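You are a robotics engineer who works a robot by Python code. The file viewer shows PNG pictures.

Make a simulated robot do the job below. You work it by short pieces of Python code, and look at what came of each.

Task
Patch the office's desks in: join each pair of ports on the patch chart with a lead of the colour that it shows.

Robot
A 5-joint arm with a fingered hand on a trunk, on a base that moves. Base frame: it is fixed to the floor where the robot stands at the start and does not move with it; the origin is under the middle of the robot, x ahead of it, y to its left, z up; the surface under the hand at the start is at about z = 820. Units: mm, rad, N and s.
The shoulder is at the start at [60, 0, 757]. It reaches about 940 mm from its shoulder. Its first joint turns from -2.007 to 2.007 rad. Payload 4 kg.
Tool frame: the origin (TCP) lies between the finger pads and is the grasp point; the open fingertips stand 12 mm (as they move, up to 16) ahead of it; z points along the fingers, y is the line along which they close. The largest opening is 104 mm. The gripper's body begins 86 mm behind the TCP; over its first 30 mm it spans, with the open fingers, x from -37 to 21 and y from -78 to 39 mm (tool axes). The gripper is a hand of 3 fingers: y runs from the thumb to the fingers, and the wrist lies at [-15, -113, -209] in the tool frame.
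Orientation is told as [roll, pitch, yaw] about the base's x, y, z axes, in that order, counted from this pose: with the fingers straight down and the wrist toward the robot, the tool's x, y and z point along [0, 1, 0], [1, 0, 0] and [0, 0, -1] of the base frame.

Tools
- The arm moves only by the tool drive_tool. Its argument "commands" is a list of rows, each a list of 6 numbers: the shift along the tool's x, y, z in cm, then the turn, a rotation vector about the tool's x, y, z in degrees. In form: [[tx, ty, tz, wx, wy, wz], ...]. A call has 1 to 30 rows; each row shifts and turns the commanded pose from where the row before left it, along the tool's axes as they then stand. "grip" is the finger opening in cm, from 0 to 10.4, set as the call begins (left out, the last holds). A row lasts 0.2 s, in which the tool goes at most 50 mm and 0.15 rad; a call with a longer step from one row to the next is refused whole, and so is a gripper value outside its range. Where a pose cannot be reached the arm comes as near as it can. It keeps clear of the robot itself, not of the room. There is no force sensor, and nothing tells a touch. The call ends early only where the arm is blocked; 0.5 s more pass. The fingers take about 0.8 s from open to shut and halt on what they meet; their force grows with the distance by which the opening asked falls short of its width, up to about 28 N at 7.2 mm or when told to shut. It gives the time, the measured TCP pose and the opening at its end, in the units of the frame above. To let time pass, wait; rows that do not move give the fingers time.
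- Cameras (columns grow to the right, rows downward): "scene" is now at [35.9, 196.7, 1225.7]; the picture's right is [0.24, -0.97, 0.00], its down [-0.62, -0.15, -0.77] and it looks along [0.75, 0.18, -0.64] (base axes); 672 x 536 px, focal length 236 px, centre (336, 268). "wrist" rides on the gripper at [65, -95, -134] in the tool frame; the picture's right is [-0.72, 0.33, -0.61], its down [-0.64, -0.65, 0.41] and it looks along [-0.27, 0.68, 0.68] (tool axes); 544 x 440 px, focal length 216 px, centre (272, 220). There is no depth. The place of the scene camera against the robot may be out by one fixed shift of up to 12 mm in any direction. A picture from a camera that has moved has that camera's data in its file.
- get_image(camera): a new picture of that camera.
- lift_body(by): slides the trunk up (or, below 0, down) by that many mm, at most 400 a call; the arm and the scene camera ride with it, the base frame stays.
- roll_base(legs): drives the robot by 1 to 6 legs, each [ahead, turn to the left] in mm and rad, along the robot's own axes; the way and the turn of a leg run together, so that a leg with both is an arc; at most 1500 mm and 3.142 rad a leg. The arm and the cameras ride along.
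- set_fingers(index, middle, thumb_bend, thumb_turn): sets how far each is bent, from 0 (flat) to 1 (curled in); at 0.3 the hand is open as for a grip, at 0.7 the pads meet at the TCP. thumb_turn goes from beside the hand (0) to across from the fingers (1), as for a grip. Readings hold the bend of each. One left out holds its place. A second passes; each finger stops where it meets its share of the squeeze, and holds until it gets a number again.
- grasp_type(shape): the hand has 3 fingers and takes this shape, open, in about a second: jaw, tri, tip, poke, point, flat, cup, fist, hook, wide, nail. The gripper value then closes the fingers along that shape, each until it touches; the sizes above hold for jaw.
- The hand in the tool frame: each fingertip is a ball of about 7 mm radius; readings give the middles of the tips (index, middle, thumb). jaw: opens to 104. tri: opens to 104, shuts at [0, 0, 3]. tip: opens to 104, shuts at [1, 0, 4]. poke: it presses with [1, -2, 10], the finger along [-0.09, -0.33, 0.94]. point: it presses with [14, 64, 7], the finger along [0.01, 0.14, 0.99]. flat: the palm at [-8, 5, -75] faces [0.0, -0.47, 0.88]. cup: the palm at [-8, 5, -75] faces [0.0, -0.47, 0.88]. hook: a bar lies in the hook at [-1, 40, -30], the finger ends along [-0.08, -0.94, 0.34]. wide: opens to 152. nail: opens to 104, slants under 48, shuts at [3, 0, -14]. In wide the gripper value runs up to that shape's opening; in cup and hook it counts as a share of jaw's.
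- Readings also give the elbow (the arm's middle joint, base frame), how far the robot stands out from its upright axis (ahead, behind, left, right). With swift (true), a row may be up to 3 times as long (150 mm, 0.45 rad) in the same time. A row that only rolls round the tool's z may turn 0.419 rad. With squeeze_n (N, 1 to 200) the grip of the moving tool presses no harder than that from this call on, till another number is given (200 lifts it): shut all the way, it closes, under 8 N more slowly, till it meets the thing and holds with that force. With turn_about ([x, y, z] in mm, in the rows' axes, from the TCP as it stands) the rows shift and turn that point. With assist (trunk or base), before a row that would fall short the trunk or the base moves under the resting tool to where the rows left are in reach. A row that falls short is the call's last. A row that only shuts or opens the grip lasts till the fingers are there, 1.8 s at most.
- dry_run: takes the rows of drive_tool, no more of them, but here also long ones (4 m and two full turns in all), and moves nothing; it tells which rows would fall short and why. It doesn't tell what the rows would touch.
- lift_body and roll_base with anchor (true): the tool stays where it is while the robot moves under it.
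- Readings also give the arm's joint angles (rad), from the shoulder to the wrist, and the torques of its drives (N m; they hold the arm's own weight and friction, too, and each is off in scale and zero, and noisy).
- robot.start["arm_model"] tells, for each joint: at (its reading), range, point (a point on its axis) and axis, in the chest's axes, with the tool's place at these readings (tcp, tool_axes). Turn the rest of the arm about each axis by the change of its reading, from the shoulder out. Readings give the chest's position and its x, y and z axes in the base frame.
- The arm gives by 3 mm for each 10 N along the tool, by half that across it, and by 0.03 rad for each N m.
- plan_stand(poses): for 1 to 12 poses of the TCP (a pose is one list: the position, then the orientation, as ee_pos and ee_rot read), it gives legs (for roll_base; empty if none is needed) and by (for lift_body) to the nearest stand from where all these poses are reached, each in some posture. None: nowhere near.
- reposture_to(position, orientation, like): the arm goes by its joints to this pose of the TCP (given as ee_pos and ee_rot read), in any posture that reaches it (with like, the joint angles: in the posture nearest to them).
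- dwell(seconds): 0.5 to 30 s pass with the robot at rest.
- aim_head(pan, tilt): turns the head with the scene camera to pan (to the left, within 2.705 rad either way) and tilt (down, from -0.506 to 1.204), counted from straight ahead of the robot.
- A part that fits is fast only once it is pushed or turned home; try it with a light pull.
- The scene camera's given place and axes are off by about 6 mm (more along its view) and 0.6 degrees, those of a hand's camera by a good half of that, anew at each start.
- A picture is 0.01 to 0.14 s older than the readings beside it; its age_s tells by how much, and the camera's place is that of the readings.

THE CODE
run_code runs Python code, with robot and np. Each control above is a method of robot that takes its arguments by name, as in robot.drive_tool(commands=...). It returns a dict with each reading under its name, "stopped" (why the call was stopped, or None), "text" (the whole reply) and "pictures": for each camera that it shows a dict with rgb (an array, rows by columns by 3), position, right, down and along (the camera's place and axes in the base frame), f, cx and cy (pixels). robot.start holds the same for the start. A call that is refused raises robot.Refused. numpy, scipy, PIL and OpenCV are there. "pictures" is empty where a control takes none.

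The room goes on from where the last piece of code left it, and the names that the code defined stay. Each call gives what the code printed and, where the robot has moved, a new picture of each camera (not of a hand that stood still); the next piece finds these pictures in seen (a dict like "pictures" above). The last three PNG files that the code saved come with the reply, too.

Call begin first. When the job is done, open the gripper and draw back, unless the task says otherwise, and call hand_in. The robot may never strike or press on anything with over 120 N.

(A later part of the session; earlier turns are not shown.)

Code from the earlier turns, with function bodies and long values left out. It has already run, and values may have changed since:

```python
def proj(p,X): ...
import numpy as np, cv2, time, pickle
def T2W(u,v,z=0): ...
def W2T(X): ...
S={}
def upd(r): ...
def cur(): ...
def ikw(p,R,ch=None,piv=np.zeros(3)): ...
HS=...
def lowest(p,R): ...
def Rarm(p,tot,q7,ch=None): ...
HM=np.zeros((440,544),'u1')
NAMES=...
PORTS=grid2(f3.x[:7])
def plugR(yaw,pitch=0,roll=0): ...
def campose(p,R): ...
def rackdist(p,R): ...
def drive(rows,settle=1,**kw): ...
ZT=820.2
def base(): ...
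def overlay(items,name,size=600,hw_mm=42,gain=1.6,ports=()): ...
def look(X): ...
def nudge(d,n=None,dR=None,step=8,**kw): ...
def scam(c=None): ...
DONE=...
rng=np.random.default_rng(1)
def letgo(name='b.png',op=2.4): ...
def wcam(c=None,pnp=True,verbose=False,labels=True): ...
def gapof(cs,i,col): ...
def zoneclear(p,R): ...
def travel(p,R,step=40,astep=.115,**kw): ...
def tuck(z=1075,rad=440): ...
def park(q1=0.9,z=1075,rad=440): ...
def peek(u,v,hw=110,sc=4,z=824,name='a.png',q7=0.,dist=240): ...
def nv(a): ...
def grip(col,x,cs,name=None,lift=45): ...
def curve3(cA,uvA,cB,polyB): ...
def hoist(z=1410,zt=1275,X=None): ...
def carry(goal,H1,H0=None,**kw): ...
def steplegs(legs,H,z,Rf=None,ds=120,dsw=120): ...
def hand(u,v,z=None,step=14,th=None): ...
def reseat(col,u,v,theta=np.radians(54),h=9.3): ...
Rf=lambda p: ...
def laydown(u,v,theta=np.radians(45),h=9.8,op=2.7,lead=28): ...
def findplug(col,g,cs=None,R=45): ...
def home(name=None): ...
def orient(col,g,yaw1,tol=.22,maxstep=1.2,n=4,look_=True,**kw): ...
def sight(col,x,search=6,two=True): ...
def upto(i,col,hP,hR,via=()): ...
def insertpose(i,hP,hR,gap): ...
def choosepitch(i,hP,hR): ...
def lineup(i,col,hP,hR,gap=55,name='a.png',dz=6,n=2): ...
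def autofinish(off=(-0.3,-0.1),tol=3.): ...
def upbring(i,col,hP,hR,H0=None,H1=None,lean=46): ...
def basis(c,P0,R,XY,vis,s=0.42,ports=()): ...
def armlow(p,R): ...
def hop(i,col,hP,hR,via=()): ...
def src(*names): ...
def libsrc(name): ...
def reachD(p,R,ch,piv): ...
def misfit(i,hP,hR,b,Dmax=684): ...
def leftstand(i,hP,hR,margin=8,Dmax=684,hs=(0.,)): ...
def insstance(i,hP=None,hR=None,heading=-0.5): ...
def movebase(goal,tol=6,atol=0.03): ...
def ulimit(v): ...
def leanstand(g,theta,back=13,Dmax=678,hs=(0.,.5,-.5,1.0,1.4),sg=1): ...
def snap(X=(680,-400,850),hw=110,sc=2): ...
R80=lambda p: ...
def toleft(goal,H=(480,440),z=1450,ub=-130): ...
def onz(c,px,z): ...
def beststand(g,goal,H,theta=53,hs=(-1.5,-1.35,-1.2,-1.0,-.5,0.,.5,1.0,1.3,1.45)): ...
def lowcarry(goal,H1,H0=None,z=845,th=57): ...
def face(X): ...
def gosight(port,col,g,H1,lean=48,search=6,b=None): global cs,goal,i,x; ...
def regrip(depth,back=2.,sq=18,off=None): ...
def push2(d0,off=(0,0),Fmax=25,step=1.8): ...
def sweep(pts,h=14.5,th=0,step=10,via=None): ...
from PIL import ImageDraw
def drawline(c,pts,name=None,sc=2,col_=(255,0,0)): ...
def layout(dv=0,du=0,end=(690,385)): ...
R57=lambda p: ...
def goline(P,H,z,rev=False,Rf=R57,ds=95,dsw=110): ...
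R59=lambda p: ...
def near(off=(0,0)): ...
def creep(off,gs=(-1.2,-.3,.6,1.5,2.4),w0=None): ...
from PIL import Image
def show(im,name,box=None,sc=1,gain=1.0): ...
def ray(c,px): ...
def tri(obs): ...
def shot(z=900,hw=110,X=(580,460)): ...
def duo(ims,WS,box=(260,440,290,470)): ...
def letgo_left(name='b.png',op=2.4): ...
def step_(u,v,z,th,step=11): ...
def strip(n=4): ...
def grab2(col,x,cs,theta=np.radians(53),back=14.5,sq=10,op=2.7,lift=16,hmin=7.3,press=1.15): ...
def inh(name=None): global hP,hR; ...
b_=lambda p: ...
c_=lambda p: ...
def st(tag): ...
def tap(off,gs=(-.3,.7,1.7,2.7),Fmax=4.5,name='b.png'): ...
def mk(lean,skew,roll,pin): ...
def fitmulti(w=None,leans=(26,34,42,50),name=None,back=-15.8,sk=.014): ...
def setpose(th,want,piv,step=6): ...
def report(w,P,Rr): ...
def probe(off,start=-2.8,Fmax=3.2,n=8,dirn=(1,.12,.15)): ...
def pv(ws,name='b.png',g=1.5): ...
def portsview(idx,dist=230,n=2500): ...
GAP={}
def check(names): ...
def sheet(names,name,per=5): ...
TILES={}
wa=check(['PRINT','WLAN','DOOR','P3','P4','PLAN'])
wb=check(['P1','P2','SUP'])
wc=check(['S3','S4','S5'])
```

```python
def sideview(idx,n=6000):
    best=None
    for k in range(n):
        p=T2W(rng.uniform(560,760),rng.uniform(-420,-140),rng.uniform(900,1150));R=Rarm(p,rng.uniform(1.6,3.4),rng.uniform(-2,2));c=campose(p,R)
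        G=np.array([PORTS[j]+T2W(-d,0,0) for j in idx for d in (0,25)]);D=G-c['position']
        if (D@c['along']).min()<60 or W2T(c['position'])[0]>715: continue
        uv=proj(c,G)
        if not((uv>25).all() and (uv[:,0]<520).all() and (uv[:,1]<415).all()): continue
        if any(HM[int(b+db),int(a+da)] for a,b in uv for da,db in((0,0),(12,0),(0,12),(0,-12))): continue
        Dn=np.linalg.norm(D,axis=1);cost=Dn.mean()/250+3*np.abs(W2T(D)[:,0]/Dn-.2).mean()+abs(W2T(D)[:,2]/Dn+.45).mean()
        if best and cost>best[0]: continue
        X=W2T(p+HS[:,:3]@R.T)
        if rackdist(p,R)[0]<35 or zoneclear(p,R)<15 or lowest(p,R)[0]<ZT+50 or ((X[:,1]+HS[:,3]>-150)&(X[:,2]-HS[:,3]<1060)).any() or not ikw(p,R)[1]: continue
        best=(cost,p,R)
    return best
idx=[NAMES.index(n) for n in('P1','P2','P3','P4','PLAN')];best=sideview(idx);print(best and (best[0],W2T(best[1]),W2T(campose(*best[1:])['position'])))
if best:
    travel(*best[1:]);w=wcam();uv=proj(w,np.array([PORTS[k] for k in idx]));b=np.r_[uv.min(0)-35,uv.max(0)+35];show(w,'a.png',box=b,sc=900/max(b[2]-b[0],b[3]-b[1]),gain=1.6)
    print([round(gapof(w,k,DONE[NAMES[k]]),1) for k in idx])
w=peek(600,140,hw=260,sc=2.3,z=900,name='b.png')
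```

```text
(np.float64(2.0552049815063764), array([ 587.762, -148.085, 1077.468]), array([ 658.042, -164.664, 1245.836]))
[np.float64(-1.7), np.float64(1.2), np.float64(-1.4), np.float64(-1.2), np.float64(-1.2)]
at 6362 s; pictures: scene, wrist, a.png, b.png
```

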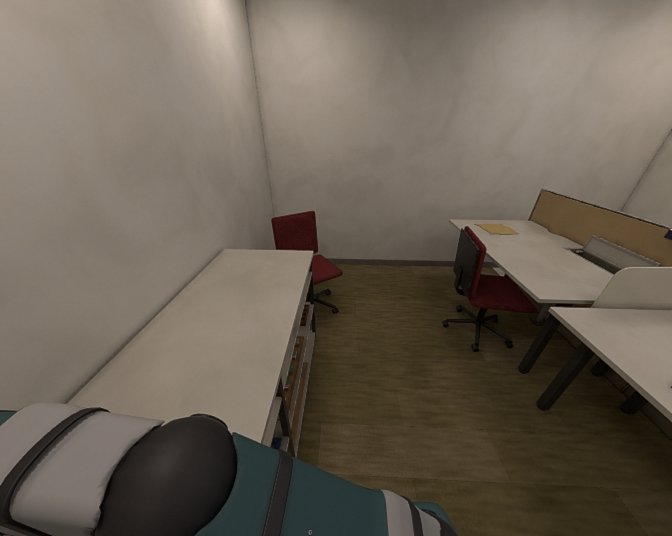

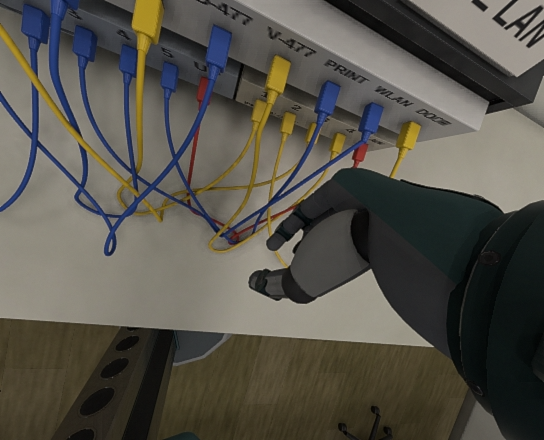

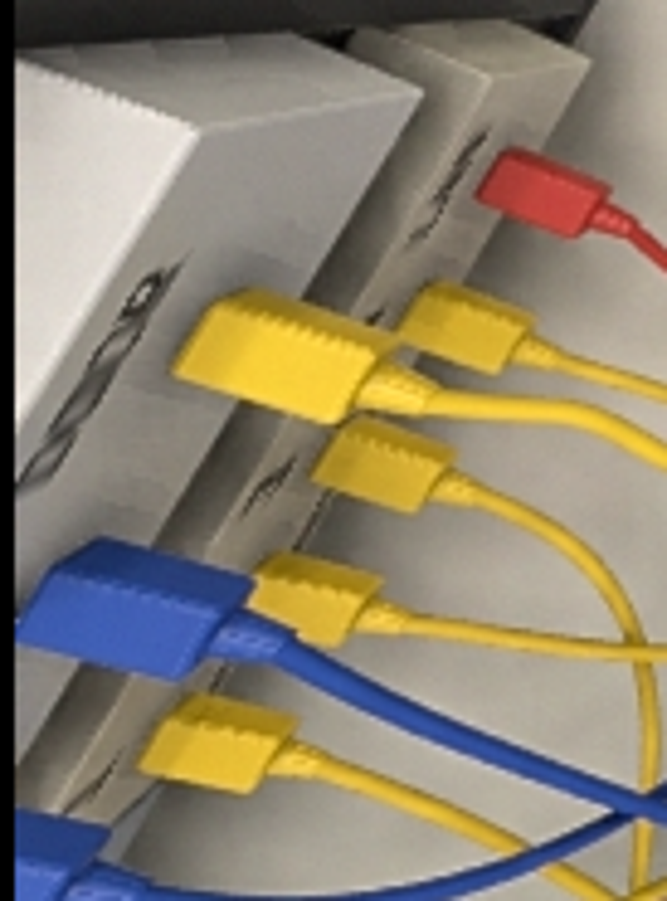

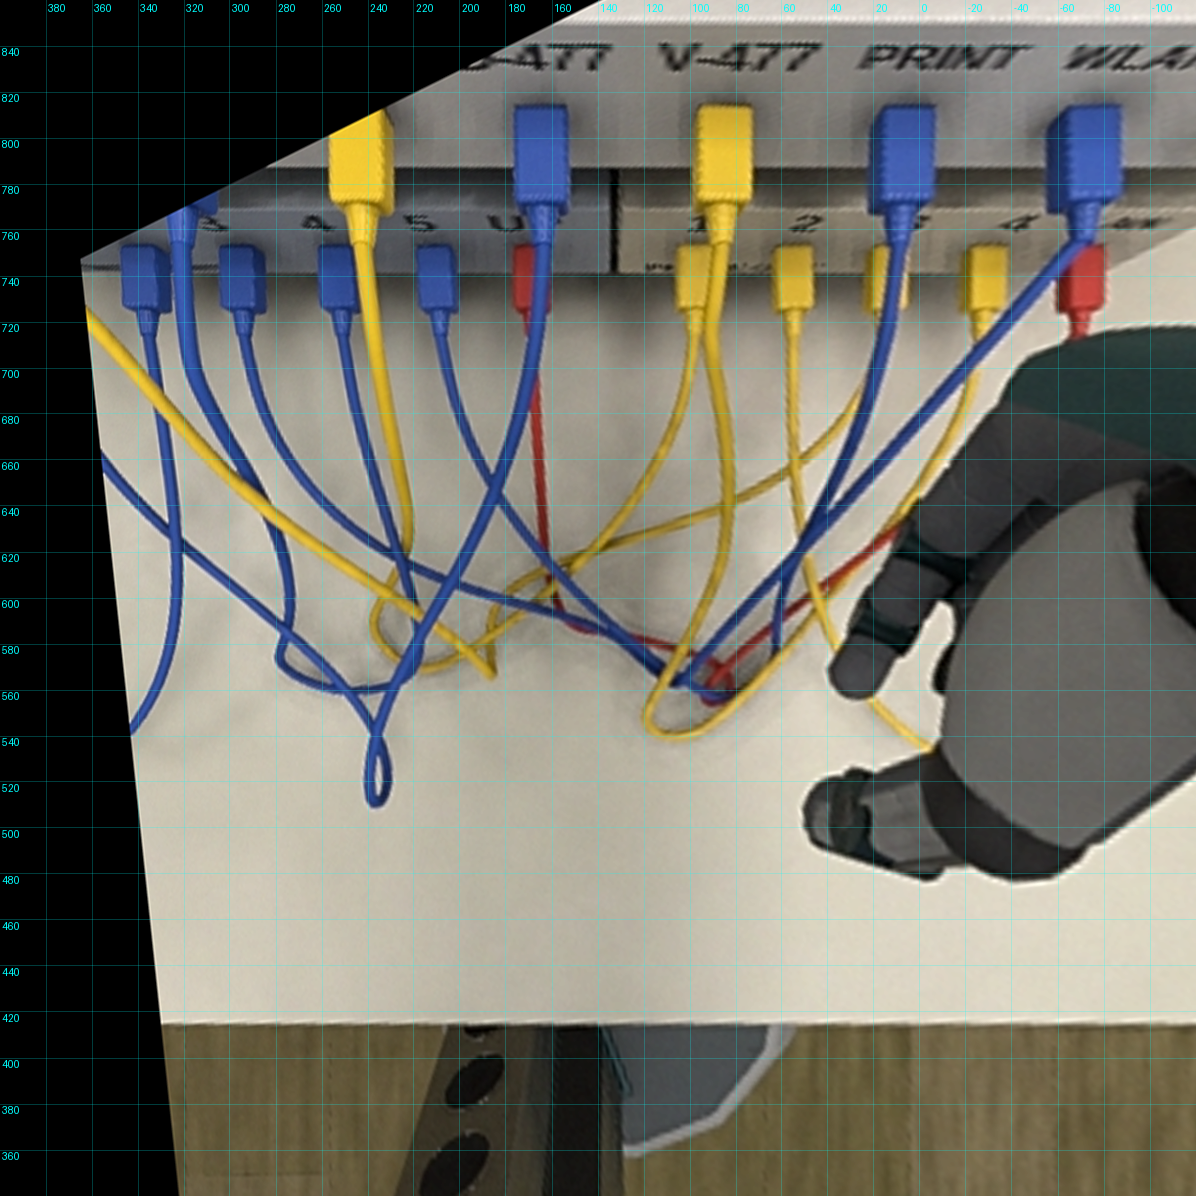

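```python
tuck(z=1150);drive([[0]*6]*3,grip=8.0,squeeze_n=200)
print(movebase((-200,120,0.)));park(q1=0.9,z=1150)
look(T2W(700,150,980));upd(robot.dwell(seconds=2));c=scam();uv=proj(c,T2W(700,150,1020));show(c,'a.png',box=(uv[0]-110,uv[1]-100,uv[0]+110,uv[1]+80),sc=5.5,gain=1.3)
print(W2T(cur()[0]),S['opening'],base())
```

```text
[-193.88   120.909    0.001]
goto off by [-4.151 -2.639  2.   ] 0.007
[ 134.659 -223.854 1151.9  ] 81.6 [-194.013  120.863    0.001]
at 6381 s; pictures: scene, wrist, a.png
```

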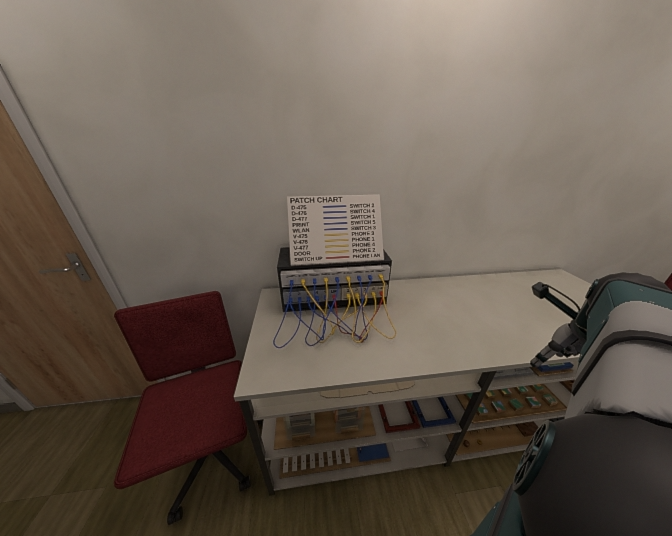

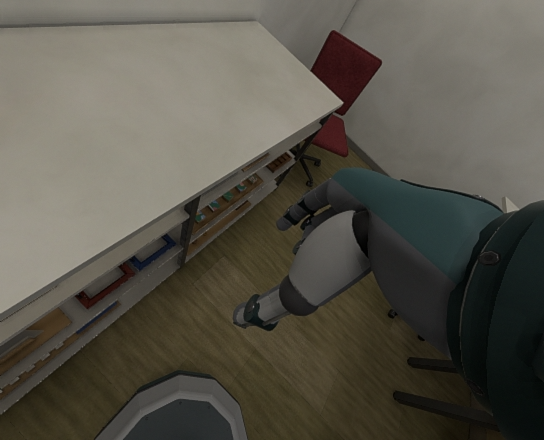

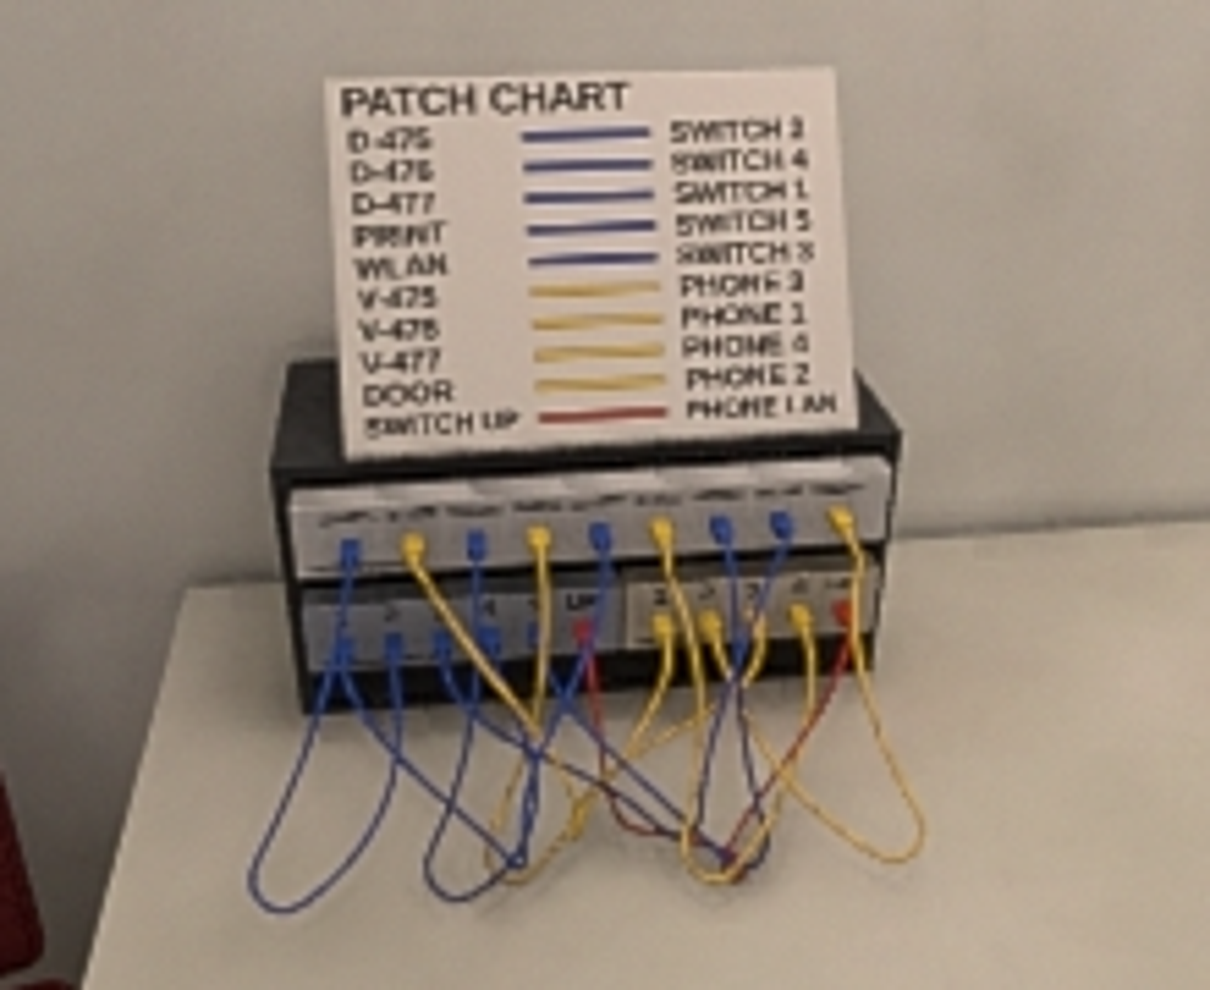

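```python
X=T2W(*onz(c,(370,392),740));print(W2T(X))
s0=robot.start['pictures']['scene'];uv0=proj(s0,X);print(uv0)
a=np.array(show(c,None,box=(300,360,440,430),sc=6,gain=1.5));b=np.array(show(s0,None,box=(int(uv0[0])-70,int(uv0[1])-35,int(uv0[0])+70,int(uv0[1])+35),sc=6,gain=1.5))
show(np.vstack([a,b]),'a.png');show(s0,'b.png',sc=1.5,gain=1.2)
```

```text
[373.107  80.493 740.   ]
[347.303 361.108]
at 6381 s; pictures: a.png, b.png
```

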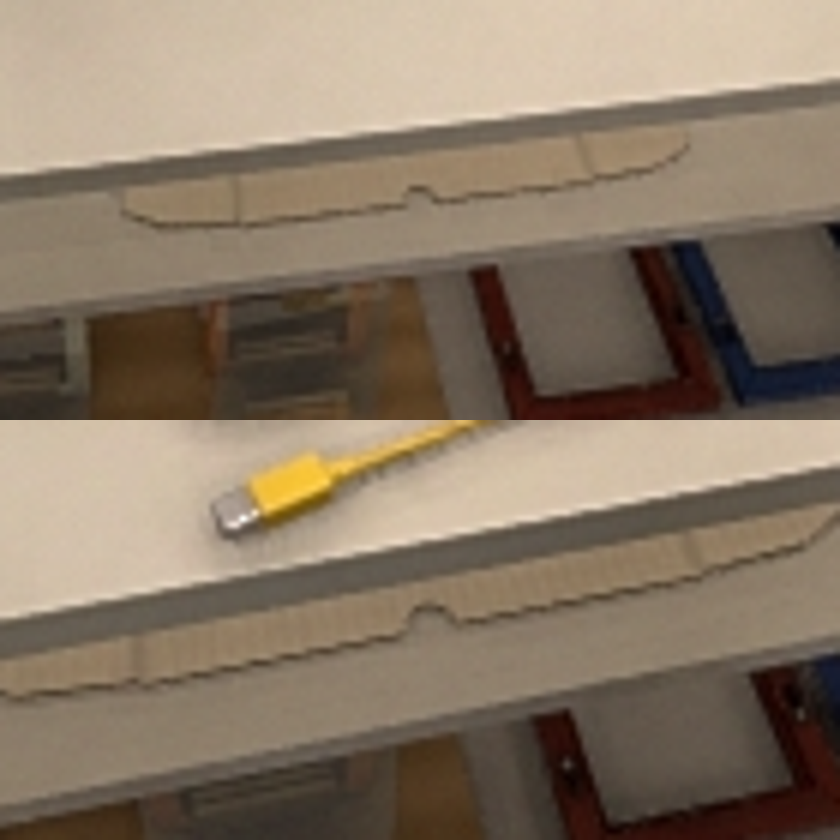

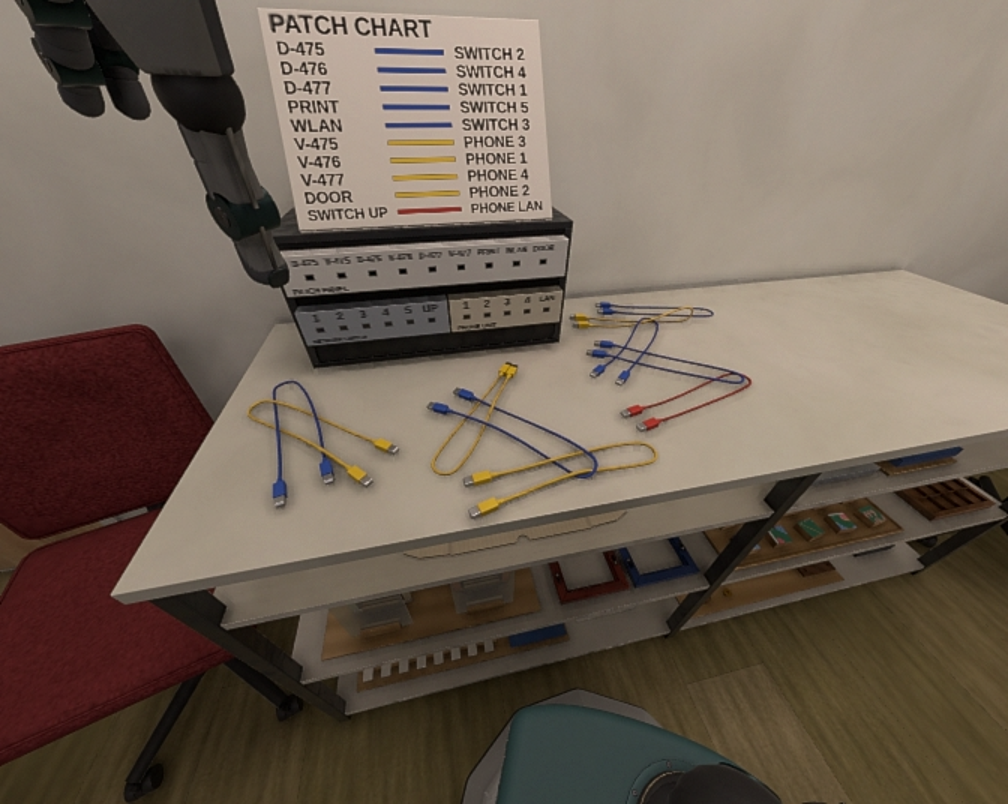

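Request:
hand_in()

```text
Handed in.
```

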